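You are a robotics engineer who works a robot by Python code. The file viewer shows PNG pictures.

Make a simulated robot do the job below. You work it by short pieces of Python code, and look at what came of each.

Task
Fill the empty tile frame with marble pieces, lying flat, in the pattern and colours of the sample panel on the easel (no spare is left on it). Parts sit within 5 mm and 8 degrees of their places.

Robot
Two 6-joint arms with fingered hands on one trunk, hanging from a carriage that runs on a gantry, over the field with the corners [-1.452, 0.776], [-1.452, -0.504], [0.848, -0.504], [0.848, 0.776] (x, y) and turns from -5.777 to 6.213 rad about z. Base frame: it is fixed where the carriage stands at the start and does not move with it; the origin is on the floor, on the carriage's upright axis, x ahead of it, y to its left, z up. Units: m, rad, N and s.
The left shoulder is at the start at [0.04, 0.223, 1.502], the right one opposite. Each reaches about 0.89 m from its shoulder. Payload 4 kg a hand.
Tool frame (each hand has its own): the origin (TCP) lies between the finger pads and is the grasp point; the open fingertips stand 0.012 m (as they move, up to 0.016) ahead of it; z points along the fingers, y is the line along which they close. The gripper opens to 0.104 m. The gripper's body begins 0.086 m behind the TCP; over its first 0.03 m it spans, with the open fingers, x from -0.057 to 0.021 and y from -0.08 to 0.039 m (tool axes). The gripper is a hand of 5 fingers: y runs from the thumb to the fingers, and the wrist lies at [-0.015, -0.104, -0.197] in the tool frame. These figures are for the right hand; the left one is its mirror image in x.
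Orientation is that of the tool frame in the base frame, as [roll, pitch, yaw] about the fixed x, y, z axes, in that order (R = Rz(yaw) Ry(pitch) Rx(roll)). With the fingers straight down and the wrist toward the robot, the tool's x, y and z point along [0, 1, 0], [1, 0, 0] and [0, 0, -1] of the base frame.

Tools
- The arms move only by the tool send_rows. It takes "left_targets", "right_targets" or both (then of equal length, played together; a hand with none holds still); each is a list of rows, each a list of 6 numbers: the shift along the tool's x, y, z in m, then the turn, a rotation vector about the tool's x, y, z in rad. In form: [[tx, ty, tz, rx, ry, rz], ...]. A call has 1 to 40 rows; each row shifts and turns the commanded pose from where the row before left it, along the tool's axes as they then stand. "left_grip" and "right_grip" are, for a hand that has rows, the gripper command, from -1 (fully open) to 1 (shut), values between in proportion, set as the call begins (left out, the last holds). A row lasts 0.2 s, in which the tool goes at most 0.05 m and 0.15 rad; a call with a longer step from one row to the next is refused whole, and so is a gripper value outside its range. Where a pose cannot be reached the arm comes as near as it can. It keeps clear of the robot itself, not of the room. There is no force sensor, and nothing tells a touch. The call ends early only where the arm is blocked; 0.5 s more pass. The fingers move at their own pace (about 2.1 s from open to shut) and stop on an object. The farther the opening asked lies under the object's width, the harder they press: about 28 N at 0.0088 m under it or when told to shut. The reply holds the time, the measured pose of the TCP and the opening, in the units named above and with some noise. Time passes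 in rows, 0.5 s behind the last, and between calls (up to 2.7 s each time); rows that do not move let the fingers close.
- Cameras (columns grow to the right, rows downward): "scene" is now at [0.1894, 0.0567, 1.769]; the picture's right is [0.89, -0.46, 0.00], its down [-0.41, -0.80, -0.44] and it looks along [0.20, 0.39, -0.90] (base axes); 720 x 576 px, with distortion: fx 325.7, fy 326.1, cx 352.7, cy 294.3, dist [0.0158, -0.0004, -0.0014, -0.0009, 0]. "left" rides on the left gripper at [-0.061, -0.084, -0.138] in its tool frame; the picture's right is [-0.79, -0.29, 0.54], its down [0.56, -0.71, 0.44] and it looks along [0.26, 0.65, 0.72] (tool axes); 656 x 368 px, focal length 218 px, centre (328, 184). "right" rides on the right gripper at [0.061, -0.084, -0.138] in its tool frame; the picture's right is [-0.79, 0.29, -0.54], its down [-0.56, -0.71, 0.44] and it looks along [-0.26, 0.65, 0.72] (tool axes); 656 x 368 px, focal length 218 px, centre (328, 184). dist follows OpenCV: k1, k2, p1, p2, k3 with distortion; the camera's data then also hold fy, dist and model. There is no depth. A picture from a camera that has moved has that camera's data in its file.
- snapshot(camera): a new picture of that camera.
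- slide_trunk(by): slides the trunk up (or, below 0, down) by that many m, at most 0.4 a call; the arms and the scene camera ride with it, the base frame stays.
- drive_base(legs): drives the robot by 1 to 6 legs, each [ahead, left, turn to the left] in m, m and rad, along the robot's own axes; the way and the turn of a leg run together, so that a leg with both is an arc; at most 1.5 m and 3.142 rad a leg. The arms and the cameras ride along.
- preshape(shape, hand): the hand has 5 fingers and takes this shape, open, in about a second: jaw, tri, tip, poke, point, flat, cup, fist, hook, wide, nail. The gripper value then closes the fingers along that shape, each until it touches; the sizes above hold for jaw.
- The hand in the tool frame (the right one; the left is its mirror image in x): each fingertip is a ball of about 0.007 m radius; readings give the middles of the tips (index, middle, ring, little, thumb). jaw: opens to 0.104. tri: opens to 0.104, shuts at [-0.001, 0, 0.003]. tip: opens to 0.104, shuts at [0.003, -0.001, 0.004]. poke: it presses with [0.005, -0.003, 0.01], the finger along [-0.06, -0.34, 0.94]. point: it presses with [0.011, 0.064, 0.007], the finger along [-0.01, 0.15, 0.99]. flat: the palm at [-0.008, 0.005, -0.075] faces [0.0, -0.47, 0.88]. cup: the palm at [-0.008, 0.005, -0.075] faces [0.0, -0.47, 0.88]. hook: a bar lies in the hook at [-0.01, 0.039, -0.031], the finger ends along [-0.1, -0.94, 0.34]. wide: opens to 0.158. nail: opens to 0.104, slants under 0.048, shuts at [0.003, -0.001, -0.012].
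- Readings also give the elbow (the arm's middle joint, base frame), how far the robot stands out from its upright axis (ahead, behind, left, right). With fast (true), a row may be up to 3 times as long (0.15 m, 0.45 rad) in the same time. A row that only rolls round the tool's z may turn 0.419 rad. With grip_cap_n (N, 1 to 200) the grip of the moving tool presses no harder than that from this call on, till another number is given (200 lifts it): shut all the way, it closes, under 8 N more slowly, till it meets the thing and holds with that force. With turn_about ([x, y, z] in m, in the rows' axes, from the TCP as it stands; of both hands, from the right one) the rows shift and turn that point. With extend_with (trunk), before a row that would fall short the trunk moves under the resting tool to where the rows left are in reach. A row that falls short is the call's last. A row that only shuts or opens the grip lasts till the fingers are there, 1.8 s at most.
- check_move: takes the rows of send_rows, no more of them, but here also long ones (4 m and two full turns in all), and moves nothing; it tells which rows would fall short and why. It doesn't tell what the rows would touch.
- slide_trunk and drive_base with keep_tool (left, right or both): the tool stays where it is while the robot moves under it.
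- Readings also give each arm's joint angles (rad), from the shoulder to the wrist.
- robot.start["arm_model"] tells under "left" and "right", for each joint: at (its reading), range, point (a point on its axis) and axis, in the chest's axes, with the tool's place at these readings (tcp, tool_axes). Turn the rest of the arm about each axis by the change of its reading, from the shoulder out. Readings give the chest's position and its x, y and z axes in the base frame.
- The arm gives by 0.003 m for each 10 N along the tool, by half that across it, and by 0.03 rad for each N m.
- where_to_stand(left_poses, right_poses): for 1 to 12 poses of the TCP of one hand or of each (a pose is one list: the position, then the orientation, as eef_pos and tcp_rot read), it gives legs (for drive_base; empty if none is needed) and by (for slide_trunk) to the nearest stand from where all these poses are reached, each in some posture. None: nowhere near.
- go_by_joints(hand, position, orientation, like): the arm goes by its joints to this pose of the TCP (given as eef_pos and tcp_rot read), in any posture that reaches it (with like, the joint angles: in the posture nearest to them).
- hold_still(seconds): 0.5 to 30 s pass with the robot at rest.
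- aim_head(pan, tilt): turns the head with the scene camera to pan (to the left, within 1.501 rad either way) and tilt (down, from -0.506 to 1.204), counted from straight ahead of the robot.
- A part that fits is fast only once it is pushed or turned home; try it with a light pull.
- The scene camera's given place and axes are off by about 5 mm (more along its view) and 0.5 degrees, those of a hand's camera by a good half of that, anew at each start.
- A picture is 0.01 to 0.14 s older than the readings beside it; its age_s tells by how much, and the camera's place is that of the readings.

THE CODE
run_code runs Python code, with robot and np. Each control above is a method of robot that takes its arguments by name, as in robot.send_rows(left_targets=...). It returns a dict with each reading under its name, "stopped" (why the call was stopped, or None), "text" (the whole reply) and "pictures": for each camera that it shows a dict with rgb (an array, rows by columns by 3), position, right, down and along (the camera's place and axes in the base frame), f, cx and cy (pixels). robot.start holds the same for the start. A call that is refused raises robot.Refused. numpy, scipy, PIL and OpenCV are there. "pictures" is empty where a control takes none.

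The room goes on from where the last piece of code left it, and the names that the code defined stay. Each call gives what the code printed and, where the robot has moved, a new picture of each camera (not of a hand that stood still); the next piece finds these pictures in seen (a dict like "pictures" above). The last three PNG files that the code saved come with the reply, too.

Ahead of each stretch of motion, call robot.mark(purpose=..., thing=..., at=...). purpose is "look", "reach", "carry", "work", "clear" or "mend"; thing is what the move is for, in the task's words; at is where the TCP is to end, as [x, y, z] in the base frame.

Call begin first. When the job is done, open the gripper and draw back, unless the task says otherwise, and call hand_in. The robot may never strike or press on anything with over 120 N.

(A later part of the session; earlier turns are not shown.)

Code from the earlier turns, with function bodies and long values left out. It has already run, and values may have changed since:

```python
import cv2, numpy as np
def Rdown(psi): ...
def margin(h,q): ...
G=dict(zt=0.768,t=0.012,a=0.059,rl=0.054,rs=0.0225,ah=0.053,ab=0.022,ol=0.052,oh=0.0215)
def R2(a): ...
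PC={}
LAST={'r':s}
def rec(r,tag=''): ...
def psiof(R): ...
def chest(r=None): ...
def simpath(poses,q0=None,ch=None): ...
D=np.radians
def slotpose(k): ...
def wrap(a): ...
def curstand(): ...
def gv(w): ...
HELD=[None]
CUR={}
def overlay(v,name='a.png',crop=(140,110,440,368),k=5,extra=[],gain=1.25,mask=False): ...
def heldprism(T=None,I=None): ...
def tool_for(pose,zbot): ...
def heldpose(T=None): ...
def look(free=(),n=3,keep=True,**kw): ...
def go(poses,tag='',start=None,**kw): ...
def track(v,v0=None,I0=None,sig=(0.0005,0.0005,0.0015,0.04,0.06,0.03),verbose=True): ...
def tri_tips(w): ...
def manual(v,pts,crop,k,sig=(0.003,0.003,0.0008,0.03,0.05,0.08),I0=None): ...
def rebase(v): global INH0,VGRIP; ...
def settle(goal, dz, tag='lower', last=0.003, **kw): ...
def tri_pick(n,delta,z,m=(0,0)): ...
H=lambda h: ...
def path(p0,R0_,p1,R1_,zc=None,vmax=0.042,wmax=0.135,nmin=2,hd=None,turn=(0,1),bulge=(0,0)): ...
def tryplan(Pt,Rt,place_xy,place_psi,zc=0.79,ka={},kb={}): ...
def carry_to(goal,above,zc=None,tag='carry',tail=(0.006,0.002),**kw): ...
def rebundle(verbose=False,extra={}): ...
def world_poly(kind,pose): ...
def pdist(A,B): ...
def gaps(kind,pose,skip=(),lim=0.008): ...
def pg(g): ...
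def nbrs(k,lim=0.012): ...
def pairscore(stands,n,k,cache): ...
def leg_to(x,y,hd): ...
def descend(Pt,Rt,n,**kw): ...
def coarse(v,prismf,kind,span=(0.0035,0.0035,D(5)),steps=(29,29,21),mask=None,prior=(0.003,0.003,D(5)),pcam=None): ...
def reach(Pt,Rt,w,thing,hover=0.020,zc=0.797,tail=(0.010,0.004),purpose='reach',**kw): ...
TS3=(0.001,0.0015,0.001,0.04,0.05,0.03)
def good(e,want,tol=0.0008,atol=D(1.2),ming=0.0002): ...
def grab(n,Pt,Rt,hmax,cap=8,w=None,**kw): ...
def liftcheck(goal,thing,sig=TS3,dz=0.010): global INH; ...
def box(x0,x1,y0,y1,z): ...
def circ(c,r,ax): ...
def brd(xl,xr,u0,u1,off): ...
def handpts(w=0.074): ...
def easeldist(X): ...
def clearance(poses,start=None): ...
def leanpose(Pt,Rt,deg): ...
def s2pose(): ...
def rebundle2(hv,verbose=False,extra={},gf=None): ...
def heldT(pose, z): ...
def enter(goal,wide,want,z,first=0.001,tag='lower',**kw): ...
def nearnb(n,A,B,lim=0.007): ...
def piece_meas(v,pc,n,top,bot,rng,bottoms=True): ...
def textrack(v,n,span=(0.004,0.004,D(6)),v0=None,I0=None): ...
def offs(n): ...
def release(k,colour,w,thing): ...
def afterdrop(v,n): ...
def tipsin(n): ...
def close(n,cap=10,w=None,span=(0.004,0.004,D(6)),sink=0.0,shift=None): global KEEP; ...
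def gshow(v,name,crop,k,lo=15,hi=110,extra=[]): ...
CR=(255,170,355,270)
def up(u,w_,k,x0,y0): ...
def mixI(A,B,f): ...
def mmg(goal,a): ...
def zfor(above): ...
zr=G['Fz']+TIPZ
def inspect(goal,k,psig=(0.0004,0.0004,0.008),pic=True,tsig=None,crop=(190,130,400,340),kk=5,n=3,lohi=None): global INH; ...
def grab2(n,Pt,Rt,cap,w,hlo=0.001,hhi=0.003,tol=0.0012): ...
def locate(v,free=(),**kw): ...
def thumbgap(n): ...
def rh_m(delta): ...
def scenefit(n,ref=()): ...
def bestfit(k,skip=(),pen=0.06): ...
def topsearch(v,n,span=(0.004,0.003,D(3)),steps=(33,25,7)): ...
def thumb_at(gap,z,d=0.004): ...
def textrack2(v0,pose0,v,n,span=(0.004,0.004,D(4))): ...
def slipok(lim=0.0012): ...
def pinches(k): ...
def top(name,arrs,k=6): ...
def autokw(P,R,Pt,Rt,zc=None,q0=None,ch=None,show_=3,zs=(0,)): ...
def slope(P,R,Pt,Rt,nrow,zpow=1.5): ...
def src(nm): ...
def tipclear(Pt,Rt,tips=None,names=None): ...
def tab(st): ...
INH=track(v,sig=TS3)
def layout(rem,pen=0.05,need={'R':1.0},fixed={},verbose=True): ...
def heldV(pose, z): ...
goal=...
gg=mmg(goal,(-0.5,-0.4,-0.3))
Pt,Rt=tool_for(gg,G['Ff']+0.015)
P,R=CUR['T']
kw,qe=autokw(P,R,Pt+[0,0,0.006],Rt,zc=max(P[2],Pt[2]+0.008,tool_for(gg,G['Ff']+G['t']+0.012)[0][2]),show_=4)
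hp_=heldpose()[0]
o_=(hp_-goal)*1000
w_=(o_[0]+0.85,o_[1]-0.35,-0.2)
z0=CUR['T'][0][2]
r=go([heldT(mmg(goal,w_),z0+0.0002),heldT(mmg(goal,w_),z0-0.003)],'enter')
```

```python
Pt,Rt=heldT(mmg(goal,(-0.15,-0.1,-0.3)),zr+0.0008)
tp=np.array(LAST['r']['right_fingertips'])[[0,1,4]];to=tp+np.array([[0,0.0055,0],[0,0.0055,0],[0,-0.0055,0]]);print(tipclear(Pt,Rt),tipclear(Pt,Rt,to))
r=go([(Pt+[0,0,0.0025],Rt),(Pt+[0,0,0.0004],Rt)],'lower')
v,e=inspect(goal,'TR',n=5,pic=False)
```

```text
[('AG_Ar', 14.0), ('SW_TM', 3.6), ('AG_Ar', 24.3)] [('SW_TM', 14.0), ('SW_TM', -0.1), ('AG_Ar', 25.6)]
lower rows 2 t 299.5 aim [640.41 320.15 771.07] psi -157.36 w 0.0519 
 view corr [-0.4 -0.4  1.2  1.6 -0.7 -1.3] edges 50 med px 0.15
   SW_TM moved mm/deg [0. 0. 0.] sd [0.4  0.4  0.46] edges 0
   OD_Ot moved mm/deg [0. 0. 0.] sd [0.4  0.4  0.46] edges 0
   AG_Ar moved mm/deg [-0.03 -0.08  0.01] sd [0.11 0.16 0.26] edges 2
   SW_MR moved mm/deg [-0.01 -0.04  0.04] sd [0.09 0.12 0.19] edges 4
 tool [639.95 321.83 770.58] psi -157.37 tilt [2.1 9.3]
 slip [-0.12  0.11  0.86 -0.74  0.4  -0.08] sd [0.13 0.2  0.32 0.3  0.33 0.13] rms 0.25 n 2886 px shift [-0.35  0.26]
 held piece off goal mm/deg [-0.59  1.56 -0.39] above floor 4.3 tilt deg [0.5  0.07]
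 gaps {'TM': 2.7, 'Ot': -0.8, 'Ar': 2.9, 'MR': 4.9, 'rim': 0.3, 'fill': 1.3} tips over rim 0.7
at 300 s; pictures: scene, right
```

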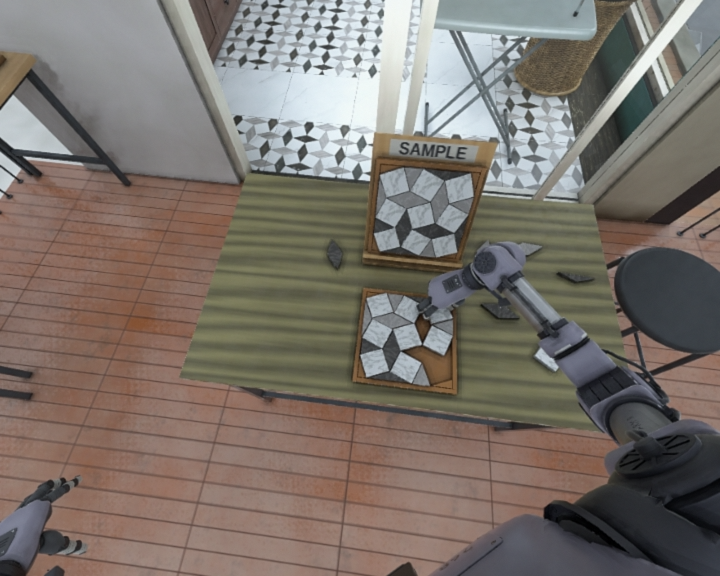

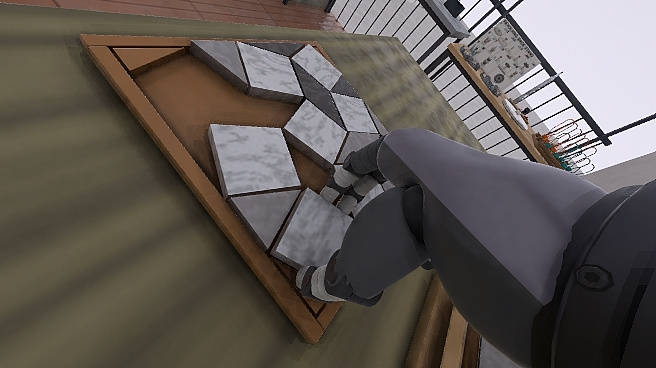

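```python
r=go([heldT(mmg(goal,(0.1,0.7,-0.3)),CUR['T'][0][2]+0.0001)],'adjust')
v,e=inspect(goal,'TR',n=5,pic=False);o_=(heldpose()[0]-goal)*1000
if -0.6<o_[0]<1.2 and -0.6<o_[1]<1.5 and heldpose()[1]-G['Ff']<0.0053:
    v=release('TR','W',0.062,'white marble square');overlay(v,crop=(190,130,400,340),k=5,gain=1.3)
```

```text
adjust rows 1 t 300.1 aim [640.65 320.97 770.68] psi -157.28 w 0.0519 
 view corr [ 0.4 -0.4  0.4 -1.1 -0.9 -0.7] edges 49 med px 0.14
   SW_TM moved mm/deg [0. 0. 0.] sd [0.4  0.4  0.46] edges 0
   OD_Ot moved mm/deg [0. 0. 0.] sd [0.4  0.4  0.46] edges 0
   AG_Ar moved mm/deg [ 0.01  0.01 -0.  ] sd [0.11 0.16 0.26] edges 2
   SW_MR moved mm/deg [-0.01  0.04 -0.  ] sd [0.09 0.12 0.19] edges 4
 tool [640.19 320.72 770.58] psi -157.35 tilt [ 3.1 10.1]
 slip [-0.12  0.07  0.81 -0.67  0.39 -0.09] sd [0.12 0.19 0.31 0.29 0.32 0.12] rms 0.25 n 2886 px shift [-0.33  0.29]
 held piece off goal mm/deg [-0.32  0.47 -0.36] above floor 4.4 tilt deg [ 0.38 -0.02]
 gaps {'TM': 2.6, 'Ot': 0.3, 'Ar': 1.8, 'MR': 3.7, 'rim': 1.4, 'fill': 1.5} tips over rim 0.7
open 301.6 0.0629 [[0.0093, 0.0385, 0.004], [-0.0105, 0.038, 0.0034], [-0.0005, -0.0389, 0.0031]]
 view corr [ 0.4 -0.4  0.4 -0.9 -1.2 -0.2] edges 50 med px 0.15
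 tool [640.19 320.49 770.48] psi -157.38 tilt [2.3 8.9]
  veining SW_TR [-0.18 -0.05  0.15] rms 0.33 n 1812
  by veining [-0.5   0.42 -0.21]
 view corr [ 0.3 -0.5  0.4 -1.2 -0.9 -0.3] edges 53 med px 0.13
   SW_TR moved mm/deg [-0.16  0.08  0.19] sd [0.12 0.14 0.24] edges 3
   SW_TM moved mm/deg [0. 0. 0.] sd [0.4  0.4  0.46] edges 0
   OD_Ot moved mm/deg [0. 0. 0.] sd [0.4  0.4  0.46] edges 0
   AG_Ar moved mm/deg [ 0.05 -0.02  0.05] sd [0.1  0.13 0.23] edges 3
   SW_MR moved mm/deg [ 0.02  0.01 -0.08] sd [0.09 0.12 0.19] edges 4
   SW_C [ 0.12 -0.21 -0.06]
   AG_Ab [ 1.95 -1.3  -0.16]
   SW_BM [ 0.75 -1.17 -0.31]
   AG_At [ 0.93 -1.28 -0.15]
   AD_Al [ 1.17 -0.7   1.15]
   SW_TM [ 0.64 -1.67 -0.94]
   SW_ML [ 0.13 -0.92 -0.02]
   OD_Ob [ 0.4  -0.33 -0.17]
   OG_Ol [-1.52 -0.67  0.07]
   SW_TL [-0.97  0.76  0.14]
   RG_Rtl [-3.69 -0.74 -0.16]
   SW_BL [-0.19  0.41 -0.09]
   RD_Rbl [ 0.84 -0.92 -1.41]
   OD_Ot [ 0.38 -0.94  1.66]
   AG_Ar [ 0.47  0.48 -1.07]
   SW_MR [ 0.65 -0.21  0.71]
   SW_TR [-0.66  0.5  -0.03]
 gaps {'TM': 2.1, 'Ot': 0.3, 'Ar': 1.8, 'MR': 3.7, 'rim': 1.3, 'fill': 1.9}
at 302 s; pictures: scene, right, a.png
```

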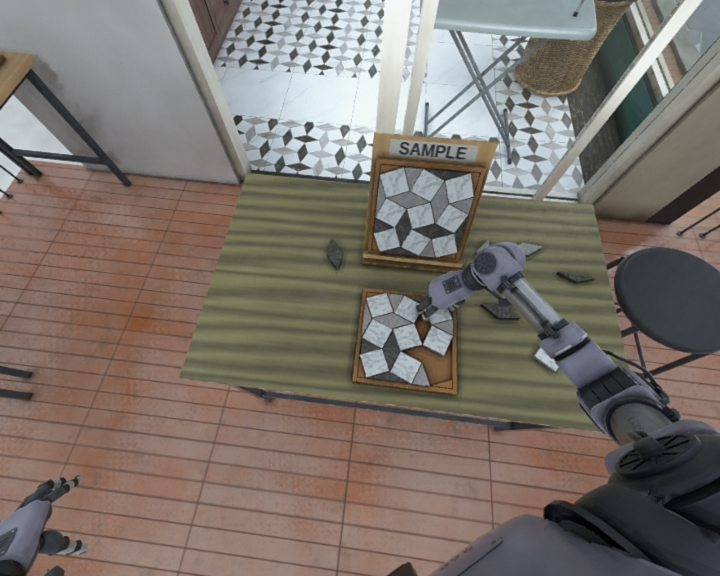

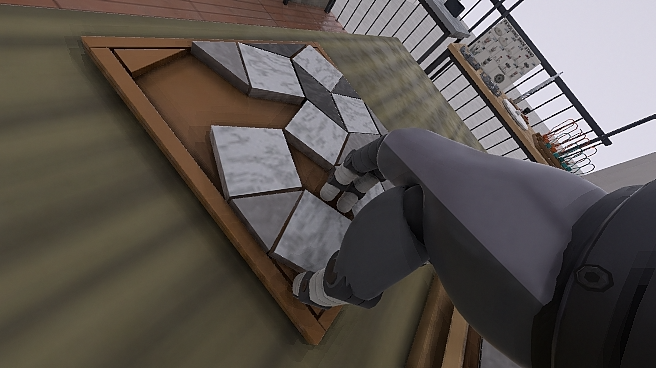

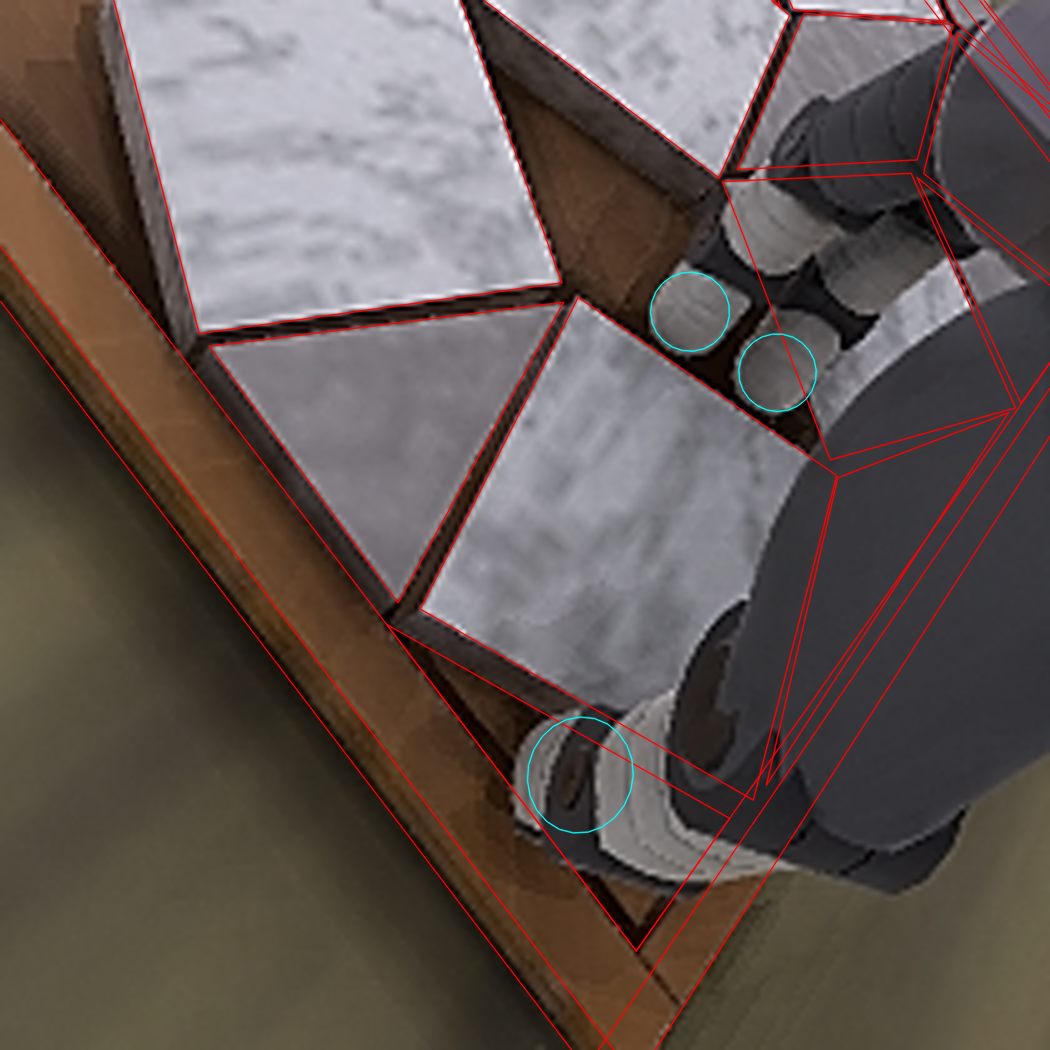

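```python
n='OD3';Pt,Rt=tri_pick(n,186,H(0.002),(0.0033,0.0024));P,R=CUR['T'];print(Pt,np.degrees(psiof(Rt)))
kw,qe=autokw(P,R,Pt+[0,0,0.03],Rt,zc=0.797,show_=5)
Q,E=simpath([(Pt+[0,0,0.02],Rt),(Pt,Rt)],qe);print(np.round(Q,2),E)
g_=slotpose('Or');print(g_);Pg=np.r_[g_[:2]+R2(g_[2])@(R2(-PC[n][2])@(Pt[:2]-PC[n][:2])),0.787];Rg=Rdown(g_[2]+D(186));print(Pg,np.degrees(psiof(Rg)))
kw2,qe2=autokw(Pt+[0,0,0.01],Rt,Pg,Rg,zc=0.79,q0=Q[-1],show_=5)
if qe2 is not None:
    Q2,E2=simpath([(Pg-[0,0,0.008],Rg),(Pg-[0,0,0.017],Rg)],qe2);print(np.round(Q2,2),E2,[margin('right',q) for q in Q2])
```

```text
[1.028  0.4727 0.7581] 90.4723360406651
   ({'turn': (0, 1), 'bulge': (-0.05, 0)}, 18, 0.48, 0.18, 29, -0.21)
   ({'turn': (0.35, 1), 'bulge': (0, 0)}, 21, 0.56, 0.34, 52, -0.26)
   ({'turn': (0.35, 1), 'bulge': (-0.05, 0)}, 21, 0.54, 0.24, 38, -0.24)
   ({'turn': (0, 1), 'bulge': (0.05, 0)}, 18, 0.47, 0.39, 53, -0.23)
   ({'turn': (0.6, 1), 'bulge': (-0.1, 0)}, 22, 0.52, 0.28, 35, -0.27)
[[-0.4   1.07  0.    1.05  1.2  -0.33  0.18]
 [-0.29  1.    0.    0.95  1.25 -0.36  0.02]] [0. 0.]
[0.6723 0.2033 3.1415]
[0.6693 0.2012 0.787 ] 5.996153324364467
   ({'turn': (0.35, 1), 'bulge': (0, 0.1)}, 17, 0.06, 0.25, 90, -0.32)
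   ({'turn': (0.6, 1), 'bulge': (0, 0.1)}, 19, 0.06, 0.26, 79, -0.32)
   ({'turn': (0.35, 1), 'bulge': (0, 0.05)}, 17, 0.06, 0.42, 121, -0.3)
   ({'turn': (0, 1), 'bulge': (0, 0.1)}, 15, 0.06, 0.43, 81, -0.33)
   ({'turn': (0.6, 1), 'bulge': (0, 0.05)}, 20, 0.06, 0.41, 97, -0.3)
[[-0.23 -0.13  0.    1.8  -0.71 -1.86  1.98]
 [-0.23 -0.12  0.    1.77 -0.7  -1.84  2.  ]] [0. 0.] [np.float64(0.06427053424550724), np.float64(0.0670494195025531)]
at 302 s; pictures: none, as the robot has not moved
```

```python
r=reach(Pt,Rt,0.062,'dark marble triangle',turn=(0,1),bulge=(-0.05,0));print(r['clock'],r['stopped'],r['right_grip_width'])
v=look([n],rngs=(5,2.5,1.2));overlay(v,gain=2.0);print(tipsin(n).tolist())
```

```text
sim margin 0.48 q5 [-1.39 -0.21] max step 0.18
reach rows 20 t 306.1 aim [1028.01  472.71  778.13] psi 90.47 w 0.0629 
306.1 None 0.0629
 view corr [ 0.5 -0.2 -0.2  0.6  0.8 -0. ] edges 13 med px 0.09
   OD3 moved mm/deg [ 0.03 -0.6   0.16] sd [0.77 0.39 0.52] edges 3
 tool [1025.62  472.78  778.25] psi 90.75 tilt [-2.4 -2.2]
[[-34.8, -13.8, 29.7], [-36.4, 6.0, 30.3], [41.1, 4.2, 30.8]]
at 306 s; pictures: scene, right, a.png
```

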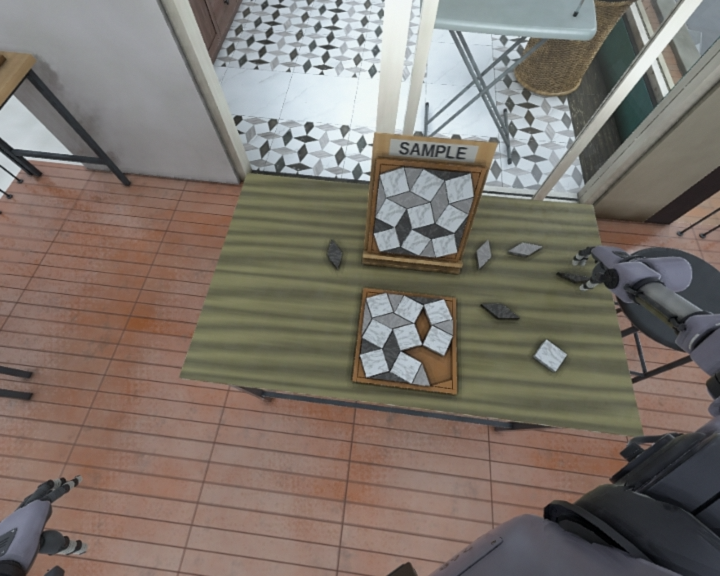

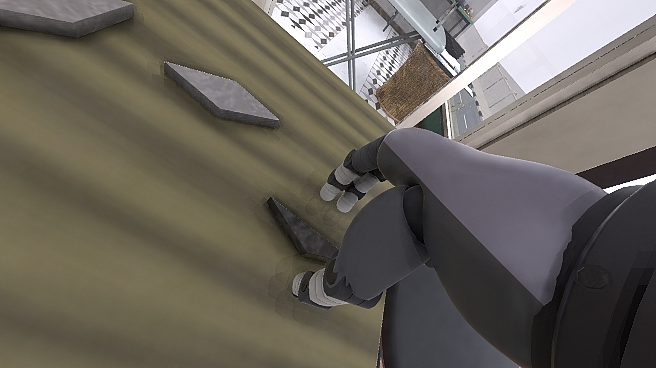

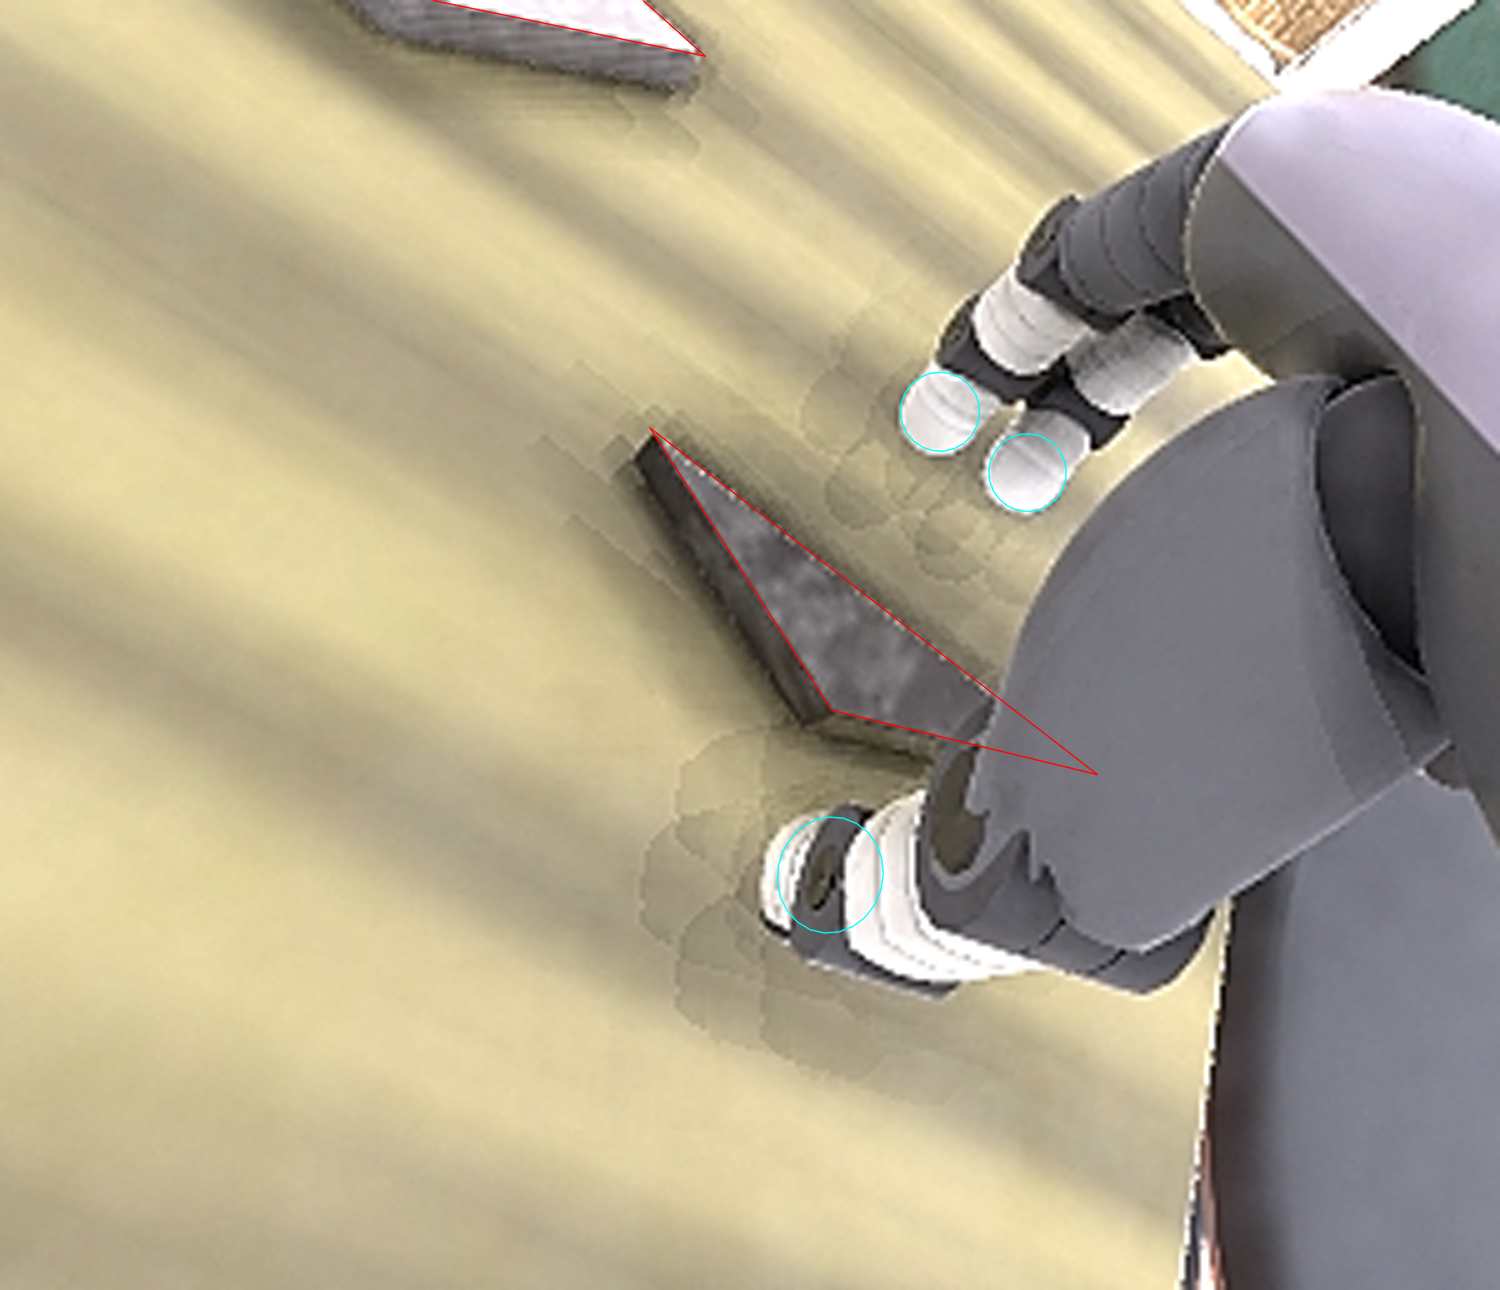

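```python
def grab3(n,Pt,Rt,cap,w,wopen,hlo=0.001,hhi=0.003,tol=0.0012,back=0.25):
    P,R=CUR['T'];e=(P-Pt)*back;e[2]=0
    v=descend(Pt+e,Rt,n,right_grip=gv(wopen));P,R=CUR['T'];print(' tips',tipsin(n).tolist());d=R.T@(Pt-P);h=P[2]-H(0);print(' d',np.round(d*1000,2))
    if np.linalg.norm(d)>0.0035: print('NOT CLOSED');return v
    if h>hhi+0.0008 and abs(d[0])<tol: return close(n,cap=cap,w=w,sink=(P[2]-Pt[2])*0.8)
    sh=np.array([d[0]*0.75 if abs(d[0])>tol else 0,0,d[2]*0.8 if not hlo<h<hhi else 0])
    return close(n,cap=cap,w=w,shift=sh if sh.any() else None)
Pt,Rt=tri_pick(n,186,H(0.002),(0.0033,0.0024))
v=grab3(n,Pt,Rt,6,0.012,0.036,hlo=0.0011,hhi=0.0025)
gshow(v,'b.png',CR,10,10,110,extra=list(heldprism()) if HELD[0] else [])
```

```text
down rows 3 t 307.1 aim [1027.44  472.28  758.13] psi 90.63 w 0.0386 
 view corr [-0.  -0.3  0.6  0.1  0.2 -0.3] edges 8 med px 0.07
   OD3 moved mm/deg [ 0.07 -0.12 -0.01] sd [0.28 0.25 0.26] edges 2
 tool [1029.49  470.7   758.47] psi 90.70 tilt [-1.8 -1.7]
 off aim [ 2.05 -1.58  0.34] tips over table 2.3
 tips [[-20.0, -6.6, 10.7], [-21.8, 11.7, 10.2], [29.6, 6.4, 11.3]]
 d [1.43 1.44 0.34]
close 308.8 0.0167 [[0.0072, 0.0151, 0.0036], [-0.0104, 0.0139, 0.0036], [-0.0004, -0.0169, 0.0023]]
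 view corr [ 0.2 -0.1  0.   0.   0.2  0.4] edges 6 med px 0.04
 tool [1029.29  470.16  758.75] psi 90.66 tilt [-2.6 -1.4]
  coarse OD3 [ 0.57 -2.    0.  ] score 5.4 3
 view corr [ 0.2 -0.1  0.   0.   0.2  0.6] edges 8 med px 0.04
   OD3 moved mm/deg [0.01 0.22 0.46] sd [0.67 0.5  0.59] edges 2
 in hand [2.32 3.25 2.3 ] yaw -84.43
 pushed by [ 0.58 -1.78  0.46] tips [[-11.3, -6.0, 10.7], [-11.8, 11.6, 10.7], [19.8, 4.7, 12.0]]
at 309 s; pictures: scene, right, b.png
```

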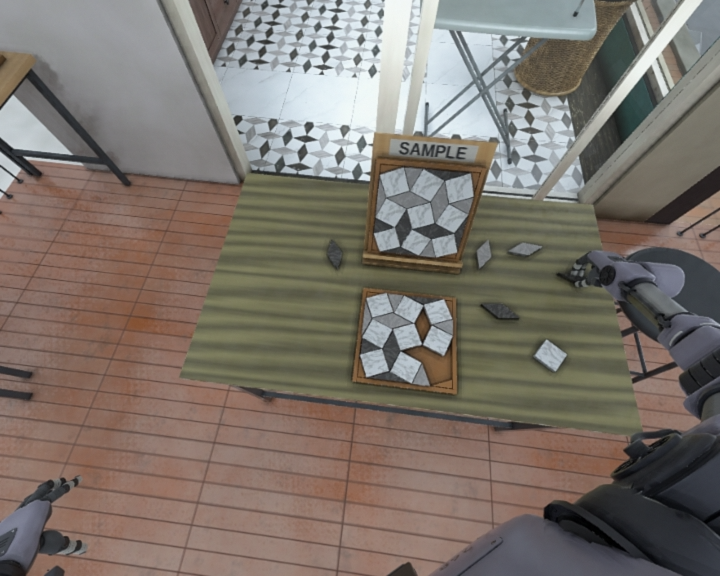

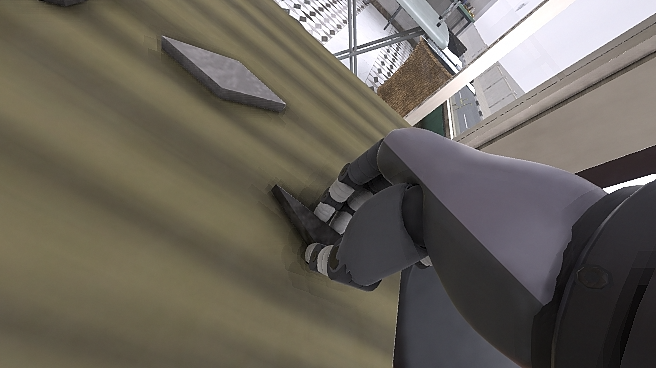

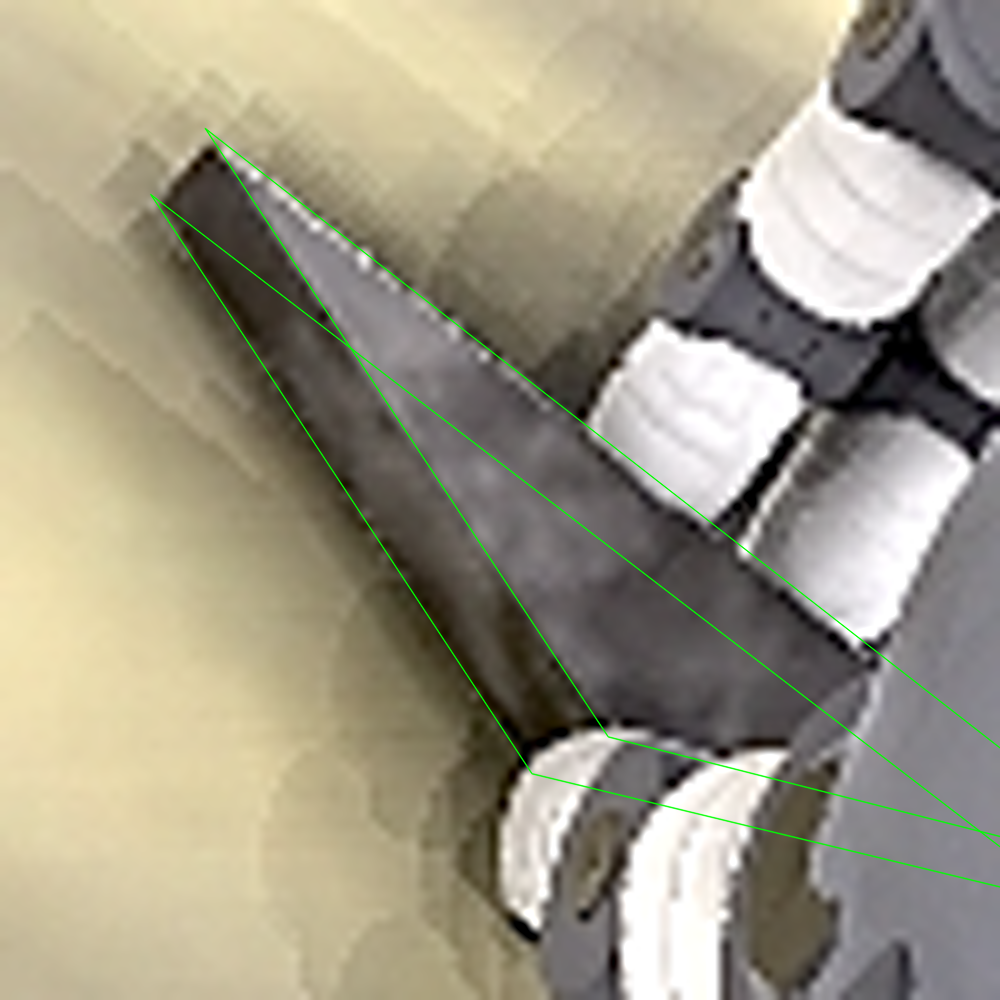

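```python
goal=slotpose('Or');print(goal,np.degrees(psiof(tool_for(goal,0.76)[1])))
v=liftcheck(goal,'dark marble triangle',sig=TS3);print(slipok(),INH['p']*1000,LAST['r']['right_grip_width'])
gshow(v,'b.png',CR,10,10,110,extra=list(heldprism()))
```

```text
[0.6723 0.2033 3.1415] 5.5664209303468875
lift rows 2 t 309.7 aim [1029.28  470.11  768.75] psi 90.66 w 0.0166 
[[0.0072, 0.0151, 0.0036], [-0.0103, 0.0137, 0.0033], [-0.0004, -0.0169, 0.0023]]
 view corr [ 0.6 -0.8  0.3  0.8  1.3  0.4] edges 8 med px 0.10
 tool [1029.98  470.95  768.24] psi 90.69 tilt [-3.  -0.7]
 slip [ 0.25 -0.22 -0.27  0.65 -1.15  0.52] sd [0.19 0.3  0.49 1.4  1.08 0.67] rms 0.19 n 541 px shift [-0.26 -0.04]
True [2.5702 3.029  2.0274] 0.0166
at 310 s; pictures: scene, right, b.png
```

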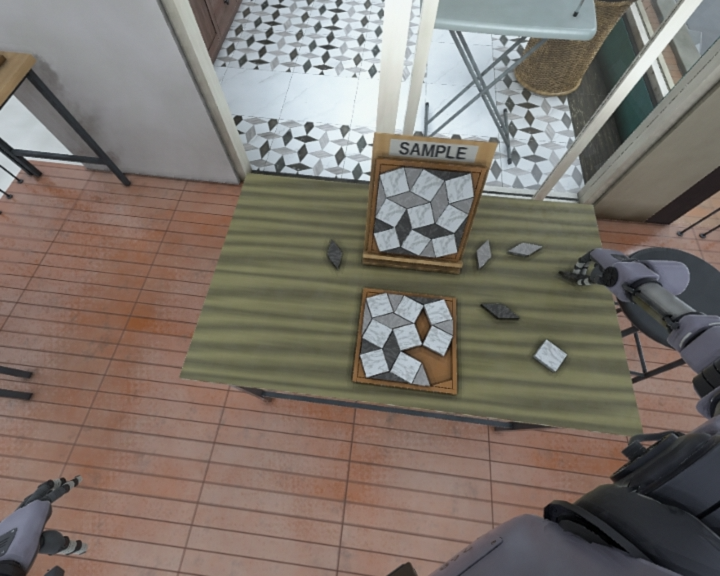

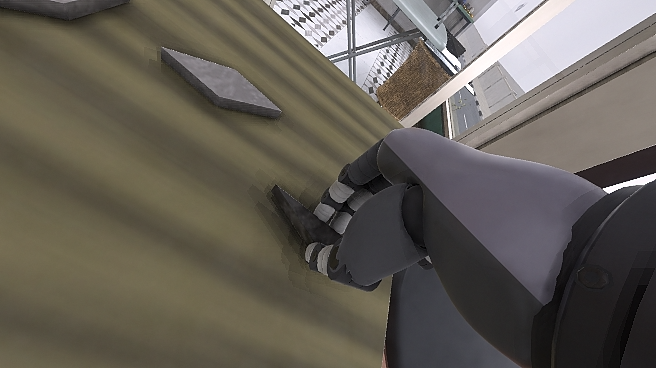

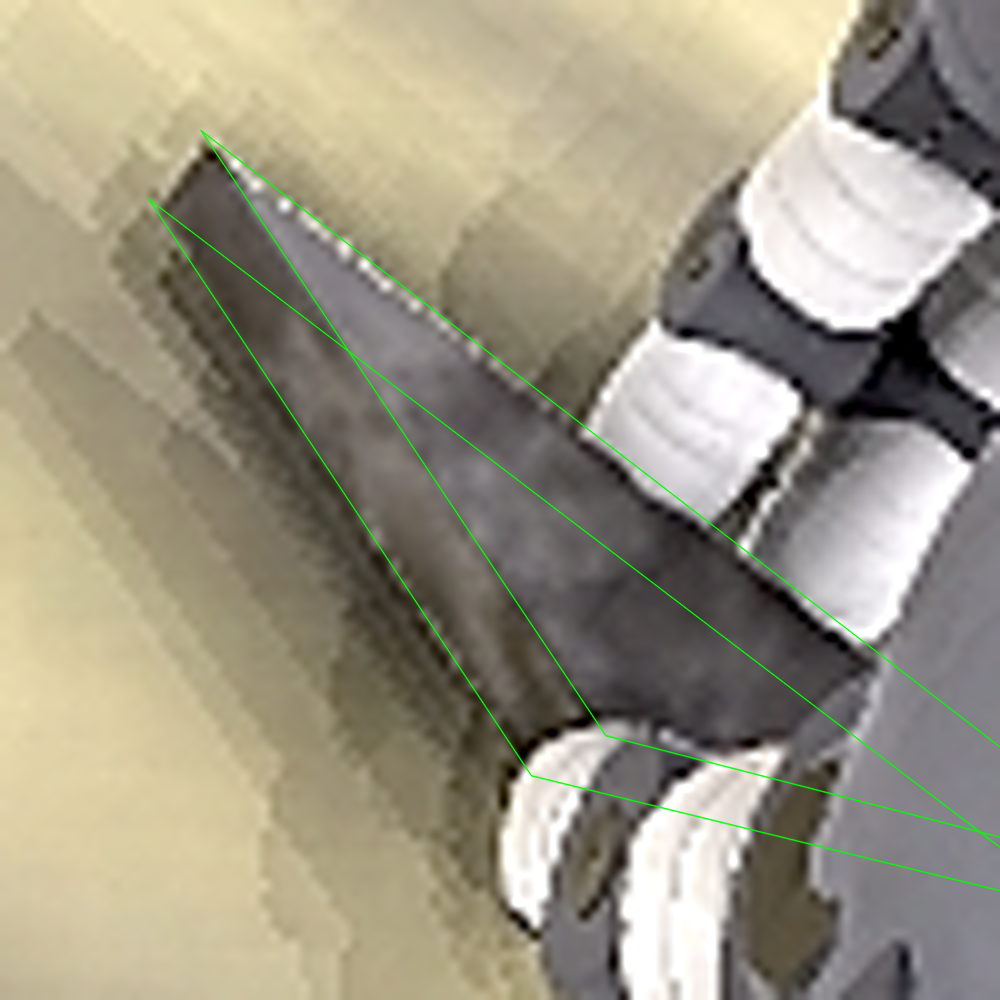

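```python
c0,Cx0=chest();P,R=CUR['T'];q0=LAST['r']['right_joint angles']
gg=mmg(goal,(-0.3,-1.0));Pg,Rg=heldV(gg,zfor(0.016))
PS6,RS6=tri_pick('S6',180,H(0.0026));print(np.degrees(psiof(RS6)))
for sy in (0,90,180,270):
    a=tri_pick('S6',180+sy,H(0.0026))
    if abs(wrap(psiof(a[1])-D(54)))<0.2: PS6,RS6=a;print('sym',sy)
gB=slotpose('BR')
for dz in (0,0.022,0.04):
    ch=(c0+[0,0,dz],Cx0);print('== trunk',round(c0[2]+dz,3))
    Ps=P+[0,0,min(dz,0.022)];qq=simpath([(Ps,R)],q0,ch)[0][-1]
    kw,qe=autokw(Ps,R,Pg+[0,0,0.006],Rg,zc=0.79,q0=qq,ch=ch,show_=2)
    Q,E=simpath([(Pg,Rg),(np.r_[Pg[:2],0.770],Rg)],qe,ch);print(np.round(Q[-1],2),E,margin('right',Q[-1]))
    kw2,qe2=autokw(np.r_[Pg[:2],0.770],Rg,PS6+[0,0,0.024],RS6,zc=0.787,q0=Q[-1],ch=ch,show_=2)
    if qe2 is None: continue
    Q,E=simpath([(PS6+[0,0,0.01],RS6),(PS6,RS6)],qe2,ch);print(np.round(Q[-1],2),E,margin('right',Q[-1]))
    kw3,qe3=autokw(PS6+[0,0,0.01],RS6,np.r_[gB[:2],0.785],Rdown(D(112.5)),zc=0.788,q0=Q[-1],ch=ch,show_=2)
    if qe3 is not None: print(np.round(qe3,2))
```

```text
-35.91374589005924
sym 90
== trunk 1.313
   ({'turn': (0.35, 1), 'bulge': (0, 0.1)}, 17, 0.06, 0.26, 92, -0.31)
   ({'turn': (0.6, 1), 'bulge': (0, 0.1)}, 19, 0.06, 0.27, 80, -0.32)
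[-0.24 -0.13  0.    1.77 -0.7  -1.83  2.  ] [0. 0.] 0.06325554597051505
== trunk 1.335
   ({'turn': (0.35, 1), 'bulge': (0, 0.1)}, 16, 0.06, 0.26, 92, -0.36)
   ({'turn': (0.35, 1), 'bulge': (0, 0.05)}, 16, 0.06, 0.38, 123, -0.32)
[-0.23 -0.12  0.    1.7  -0.69 -1.78  2.05] [0. 0.] 0.07035997496912276
   ({'turn': (0, 1), 'bulge': (0, 0)}, 9, 0.07, 0.21, 209, -0.93)
   ({'turn': (0, 0.65), 'bulge': (0, 0)}, 11, 0.07, 0.18, 204, -0.93)
[-0.94  0.75  0.    1.75 -0.27 -0.89  2.05] [0. 0.] 0.2083581751773924
   ({'turn': (0.6, 1), 'bulge': (0, 0)}, 14, 0.13, 0.2, 201, -0.77)
   ({'turn': (0, 1), 'bulge': (0, 0)}, 10, 0.1, 0.28, 198, -0.77)
[-0.71 -0.02  0.    2.1  -0.21 -0.77  0.32]
== trunk 1.353
   ({'turn': (0.35, 1), 'bulge': (0, 0.1)}, 16, 0.07, 0.27, 92, -0.38)
   ({'turn': (0.35, 1), 'bulge': (0, 0.05)}, 16, 0.07, 0.39, 123, -0.34)
[-0.23 -0.11  0.    1.64 -0.67 -1.74  2.08] [0. 0.] 0.07612320212323125
   ({'turn': (0, 1), 'bulge': (0, 0)}, 9, 0.07, 0.2, 209, -0.9)
   ({'turn': (0, 0.65), 'bulge': (0, 0)}, 11, 0.07, 0.15, 204, -0.9)
[-0.88  0.68  0.    1.68 -0.29 -0.85  2.  ] [0. 0.] 0.27057716674676846
   ({'turn': (0, 1), 'bulge': (0, 0)}, 10, 0.17, 0.28, 198, -0.72)
   ({'turn': (0, 0.65), 'bulge': (0, 0)}, 13, 0.17, 0.25, 195, -0.55)
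[-0.69 -0.02  0.    2.04 -0.22 -0.72  0.34]
at 310 s; pictures: none, as the robot has not moved
```

```python
def carryV(goal,above,zc=None,tail=(0.006,0.002),auto=True,**kw):
    P,R=CUR['T'];zT=G['Ff']+above+G['t']+INH['p'][2];Pt,Rt=heldV(goal,zT)
    zc=zc or max(P[2],zT+tail[0]+0.002,zT-above+G['t']+0.012)
    if auto and not kw: kw,_=autokw(P,R,Pt+[0,0,tail[0]],Rt,zc=zc,show_=2)
    poses=path(P,R,Pt+[0,0,tail[0]],Rt,zc=zc,**kw)+[(Pt+[0,0,d],Rt) for d in tail[1:]]+[(Pt,Rt)]
    Q,E=simpath(poses);print(' sim margin %.2f'%min(margin('right',q) for q in Q),'q5',np.round([Q[:,5].min(),Q[:,5].max()],2),'max step %.2f'%np.abs(np.diff(Q,axis=0)).max())
    return go(poses,'carry')
r=rec(robot.slide_trunk(by=0.025),'trunk');print(r['clock'],r['stopped'],r['right_grip_width'],curstand())
v=look();INH=track(v,sig=TS3);print(INH['p']*1000,slipok())
if slipok():
    r=carryV(gg,0.016);print(r['clock'],r['stopped'],r['right_grip_width'])
    v,e=inspect(goal,'Or',tsig=TS3)
gshow(v,'b.png',CR,10,10,110,extra=list(heldprism()))
```

```text
310.7 None 0.0172 (np.float64(0.551), np.float64(-0.2054), np.float64(2.20013668279756), np.float64(1.3367))
 view corr [-0.4 -0.2 -0.1  0.5 -0.4 -0.3] edges 11 med px 0.11
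 tool [1030.26  470.74  793.36] psi 90.72 tilt [-2.9 -1.3]
 slip [ 0.08  0.02 -0.19  0.5  -0.01  0.54] sd [0.18 0.28 0.47 1.23 0.96 0.56] rms 0.20 n 541 px shift [ 0.09 -0.25]
[2.3983 3.2713 2.1056] True
   ({'turn': (0.35, 1), 'bulge': (0, 0.1)}, 16, 0.06, 0.26, 92, -0.36)
   ({'turn': (0.35, 1), 'bulge': (0, 0.05)}, 16, 0.06, 0.38, 123, -0.32)
 sim margin 0.06 q5 [-1.82 -0.36] max step 0.26
carry rows 18 t 314.5 aim [668.96 199.57 782.28] psi 6.11 w 0.0173 
314.5 None 0.0173
 view corr [ 0.3 -0.2 -0.7  1.   1.1 -1.8] edges 41 med px 0.15
   AG_Ar moved mm/deg [ 0.07 -0.12  0.01] sd [0.1  0.1  0.23] edges 3
   SW_MR moved mm/deg [ 0.25 -0.17 -0.09] sd [0.08 0.08 0.16] edges 3
 tool [668.69 202.25 778.97] psi 6.20 tilt [10.4 -0.1]
 slip [ 0.37  0.12 -0.01  0.41 -1.77  0.79] sd [0.3  0.46 0.76 1.99 1.78 1.06] rms 0.44 n 528 px shift [-0.45 -0.39]
 held piece off goal mm/deg [-0.48  1.98 -0.16] above floor 12.5 tilt deg [-0.46  1.96]
 gaps {'Ar': 4.4, 'MR': -0.3, 'rim': 1.8, 'fill': 7.3} tips over rim 9.1
at 315 s; pictures: scene, right, left, a.png, b.png
```

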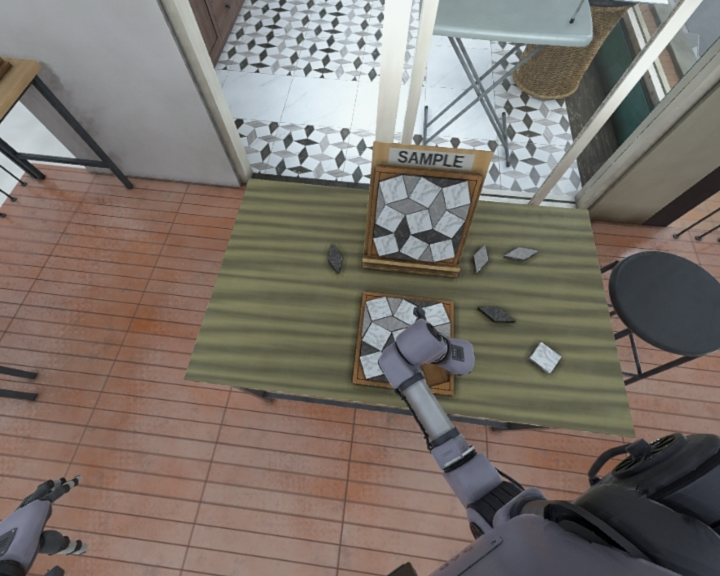

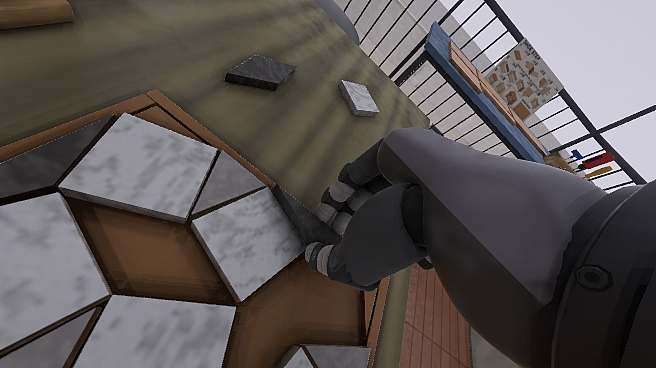

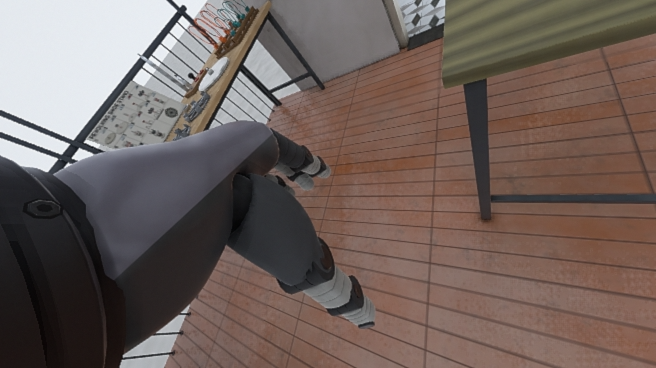

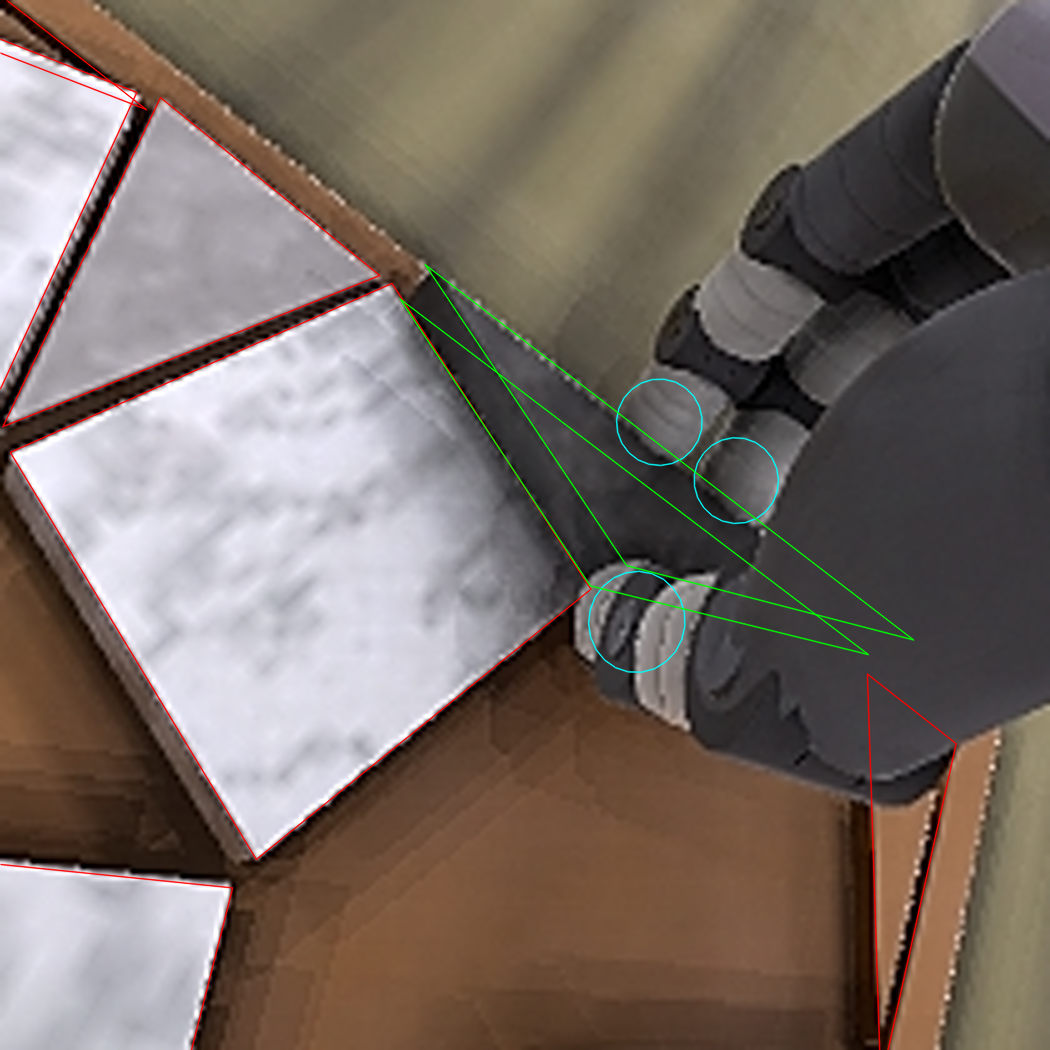

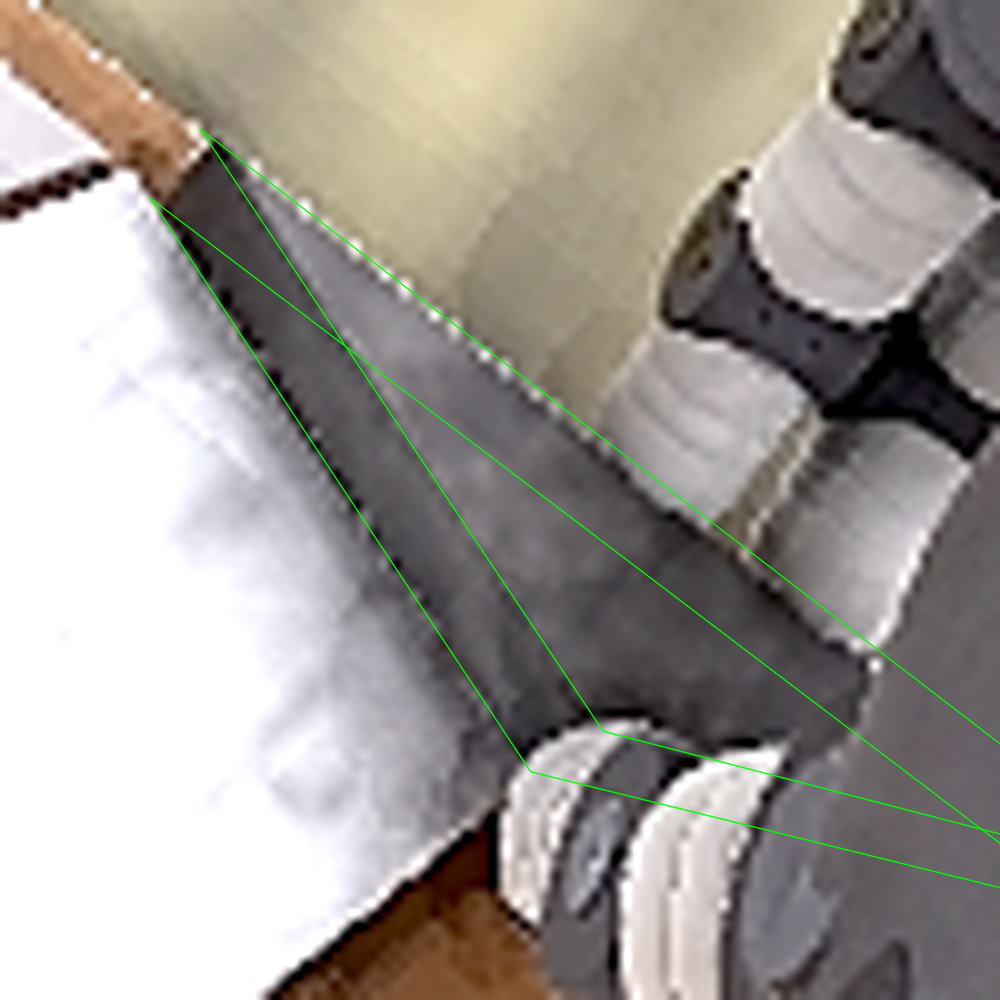

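```python
tp=np.array(LAST['r']['right_fingertips'])[[0,1,4]];to=tp+np.array([[0,0.0065,0],[0,0.0065,0],[0,-0.0065,0]])
for off in [(0.3,-0.5),(0.3,-1),(0.3,-1.5),(0.3,-2),(0.3,-2.5)]:
    Pt,Rt=heldT(mmg(goal,off),zr+0.0007)
    print(off,pg(gaps('O',mmg(goal,off))),tipclear(Pt,Rt)[2],tipclear(Pt,Rt,to)[2])
z0=CUR['T'][0][2]
r=go([heldT(mmg(goal,(-0.1,-1.3)),z0+0.0005),heldT(mmg(goal,(-0.1,-1.5)),zfor(0.0095))],'lower')
v,e=inspect(goal,'Or',tsig=TS3,pic=False)
```

```text
(0.3, -0.5) {'Ar': 6.8, 'MR': 1.4, 'rim': 1.2, 'fill': 4.7} ('SW_MR', 1.7) ('SW_MR', 4.6)
(0.3, -1) {'Ar': 7.3, 'MR': 1.6, 'rim': 1.2, 'fill': 4.2} ('SW_MR', 2.2) ('SW_MR', 5.0)
(0.3, -1.5) {'Ar': 7.8, 'MR': 1.8, 'rim': 1.2, 'fill': 3.7} ('SW_MR', 2.6) ('SW_MR', 5.5)
(0.3, -2) {'MR': 2.0, 'rim': 1.2, 'fill': 3.3} ('SW_MR', 3.0) ('SW_MR', 5.9)
(0.3, -2.5) {'MR': 2.2, 'rim': 1.2, 'fill': 2.8} ('SW_MR', 3.5) ('SW_MR', 6.4)
lower rows 2 t 315.2 aim [669.08 198.76 775.93] psi 6.36 w 0.0173 
 view corr [ 0.6 -0.5 -0.2  0.5  1.5 -0.6] edges 41 med px 0.14
   AG_Ar moved mm/deg [0.03 0.01 0.01] sd [0.1  0.1  0.23] edges 3
   SW_MR moved mm/deg [0.03 0.03 0.12] sd [0.08 0.08 0.16] edges 3
 tool [669.47 198.23 777.24] psi 6.27 tilt [ 9.9 -0.6]
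 slip [ 0.35  0.19  0.15  0.06 -1.72  0.89] sd [0.3  0.47 0.75 1.97 1.75 1.05] rms 0.43 n 528 px shift [-0.49 -0.41]
 held piece off goal mm/deg [ 0.37 -2.04 -0.18] above floor 10.7 tilt deg [-0.78  1.9 ]
 gaps {'MR': 2.0, 'rim': 1.0, 'fill': 3.2} tips over rim 7.4
at 315 s; pictures: scene, right
```

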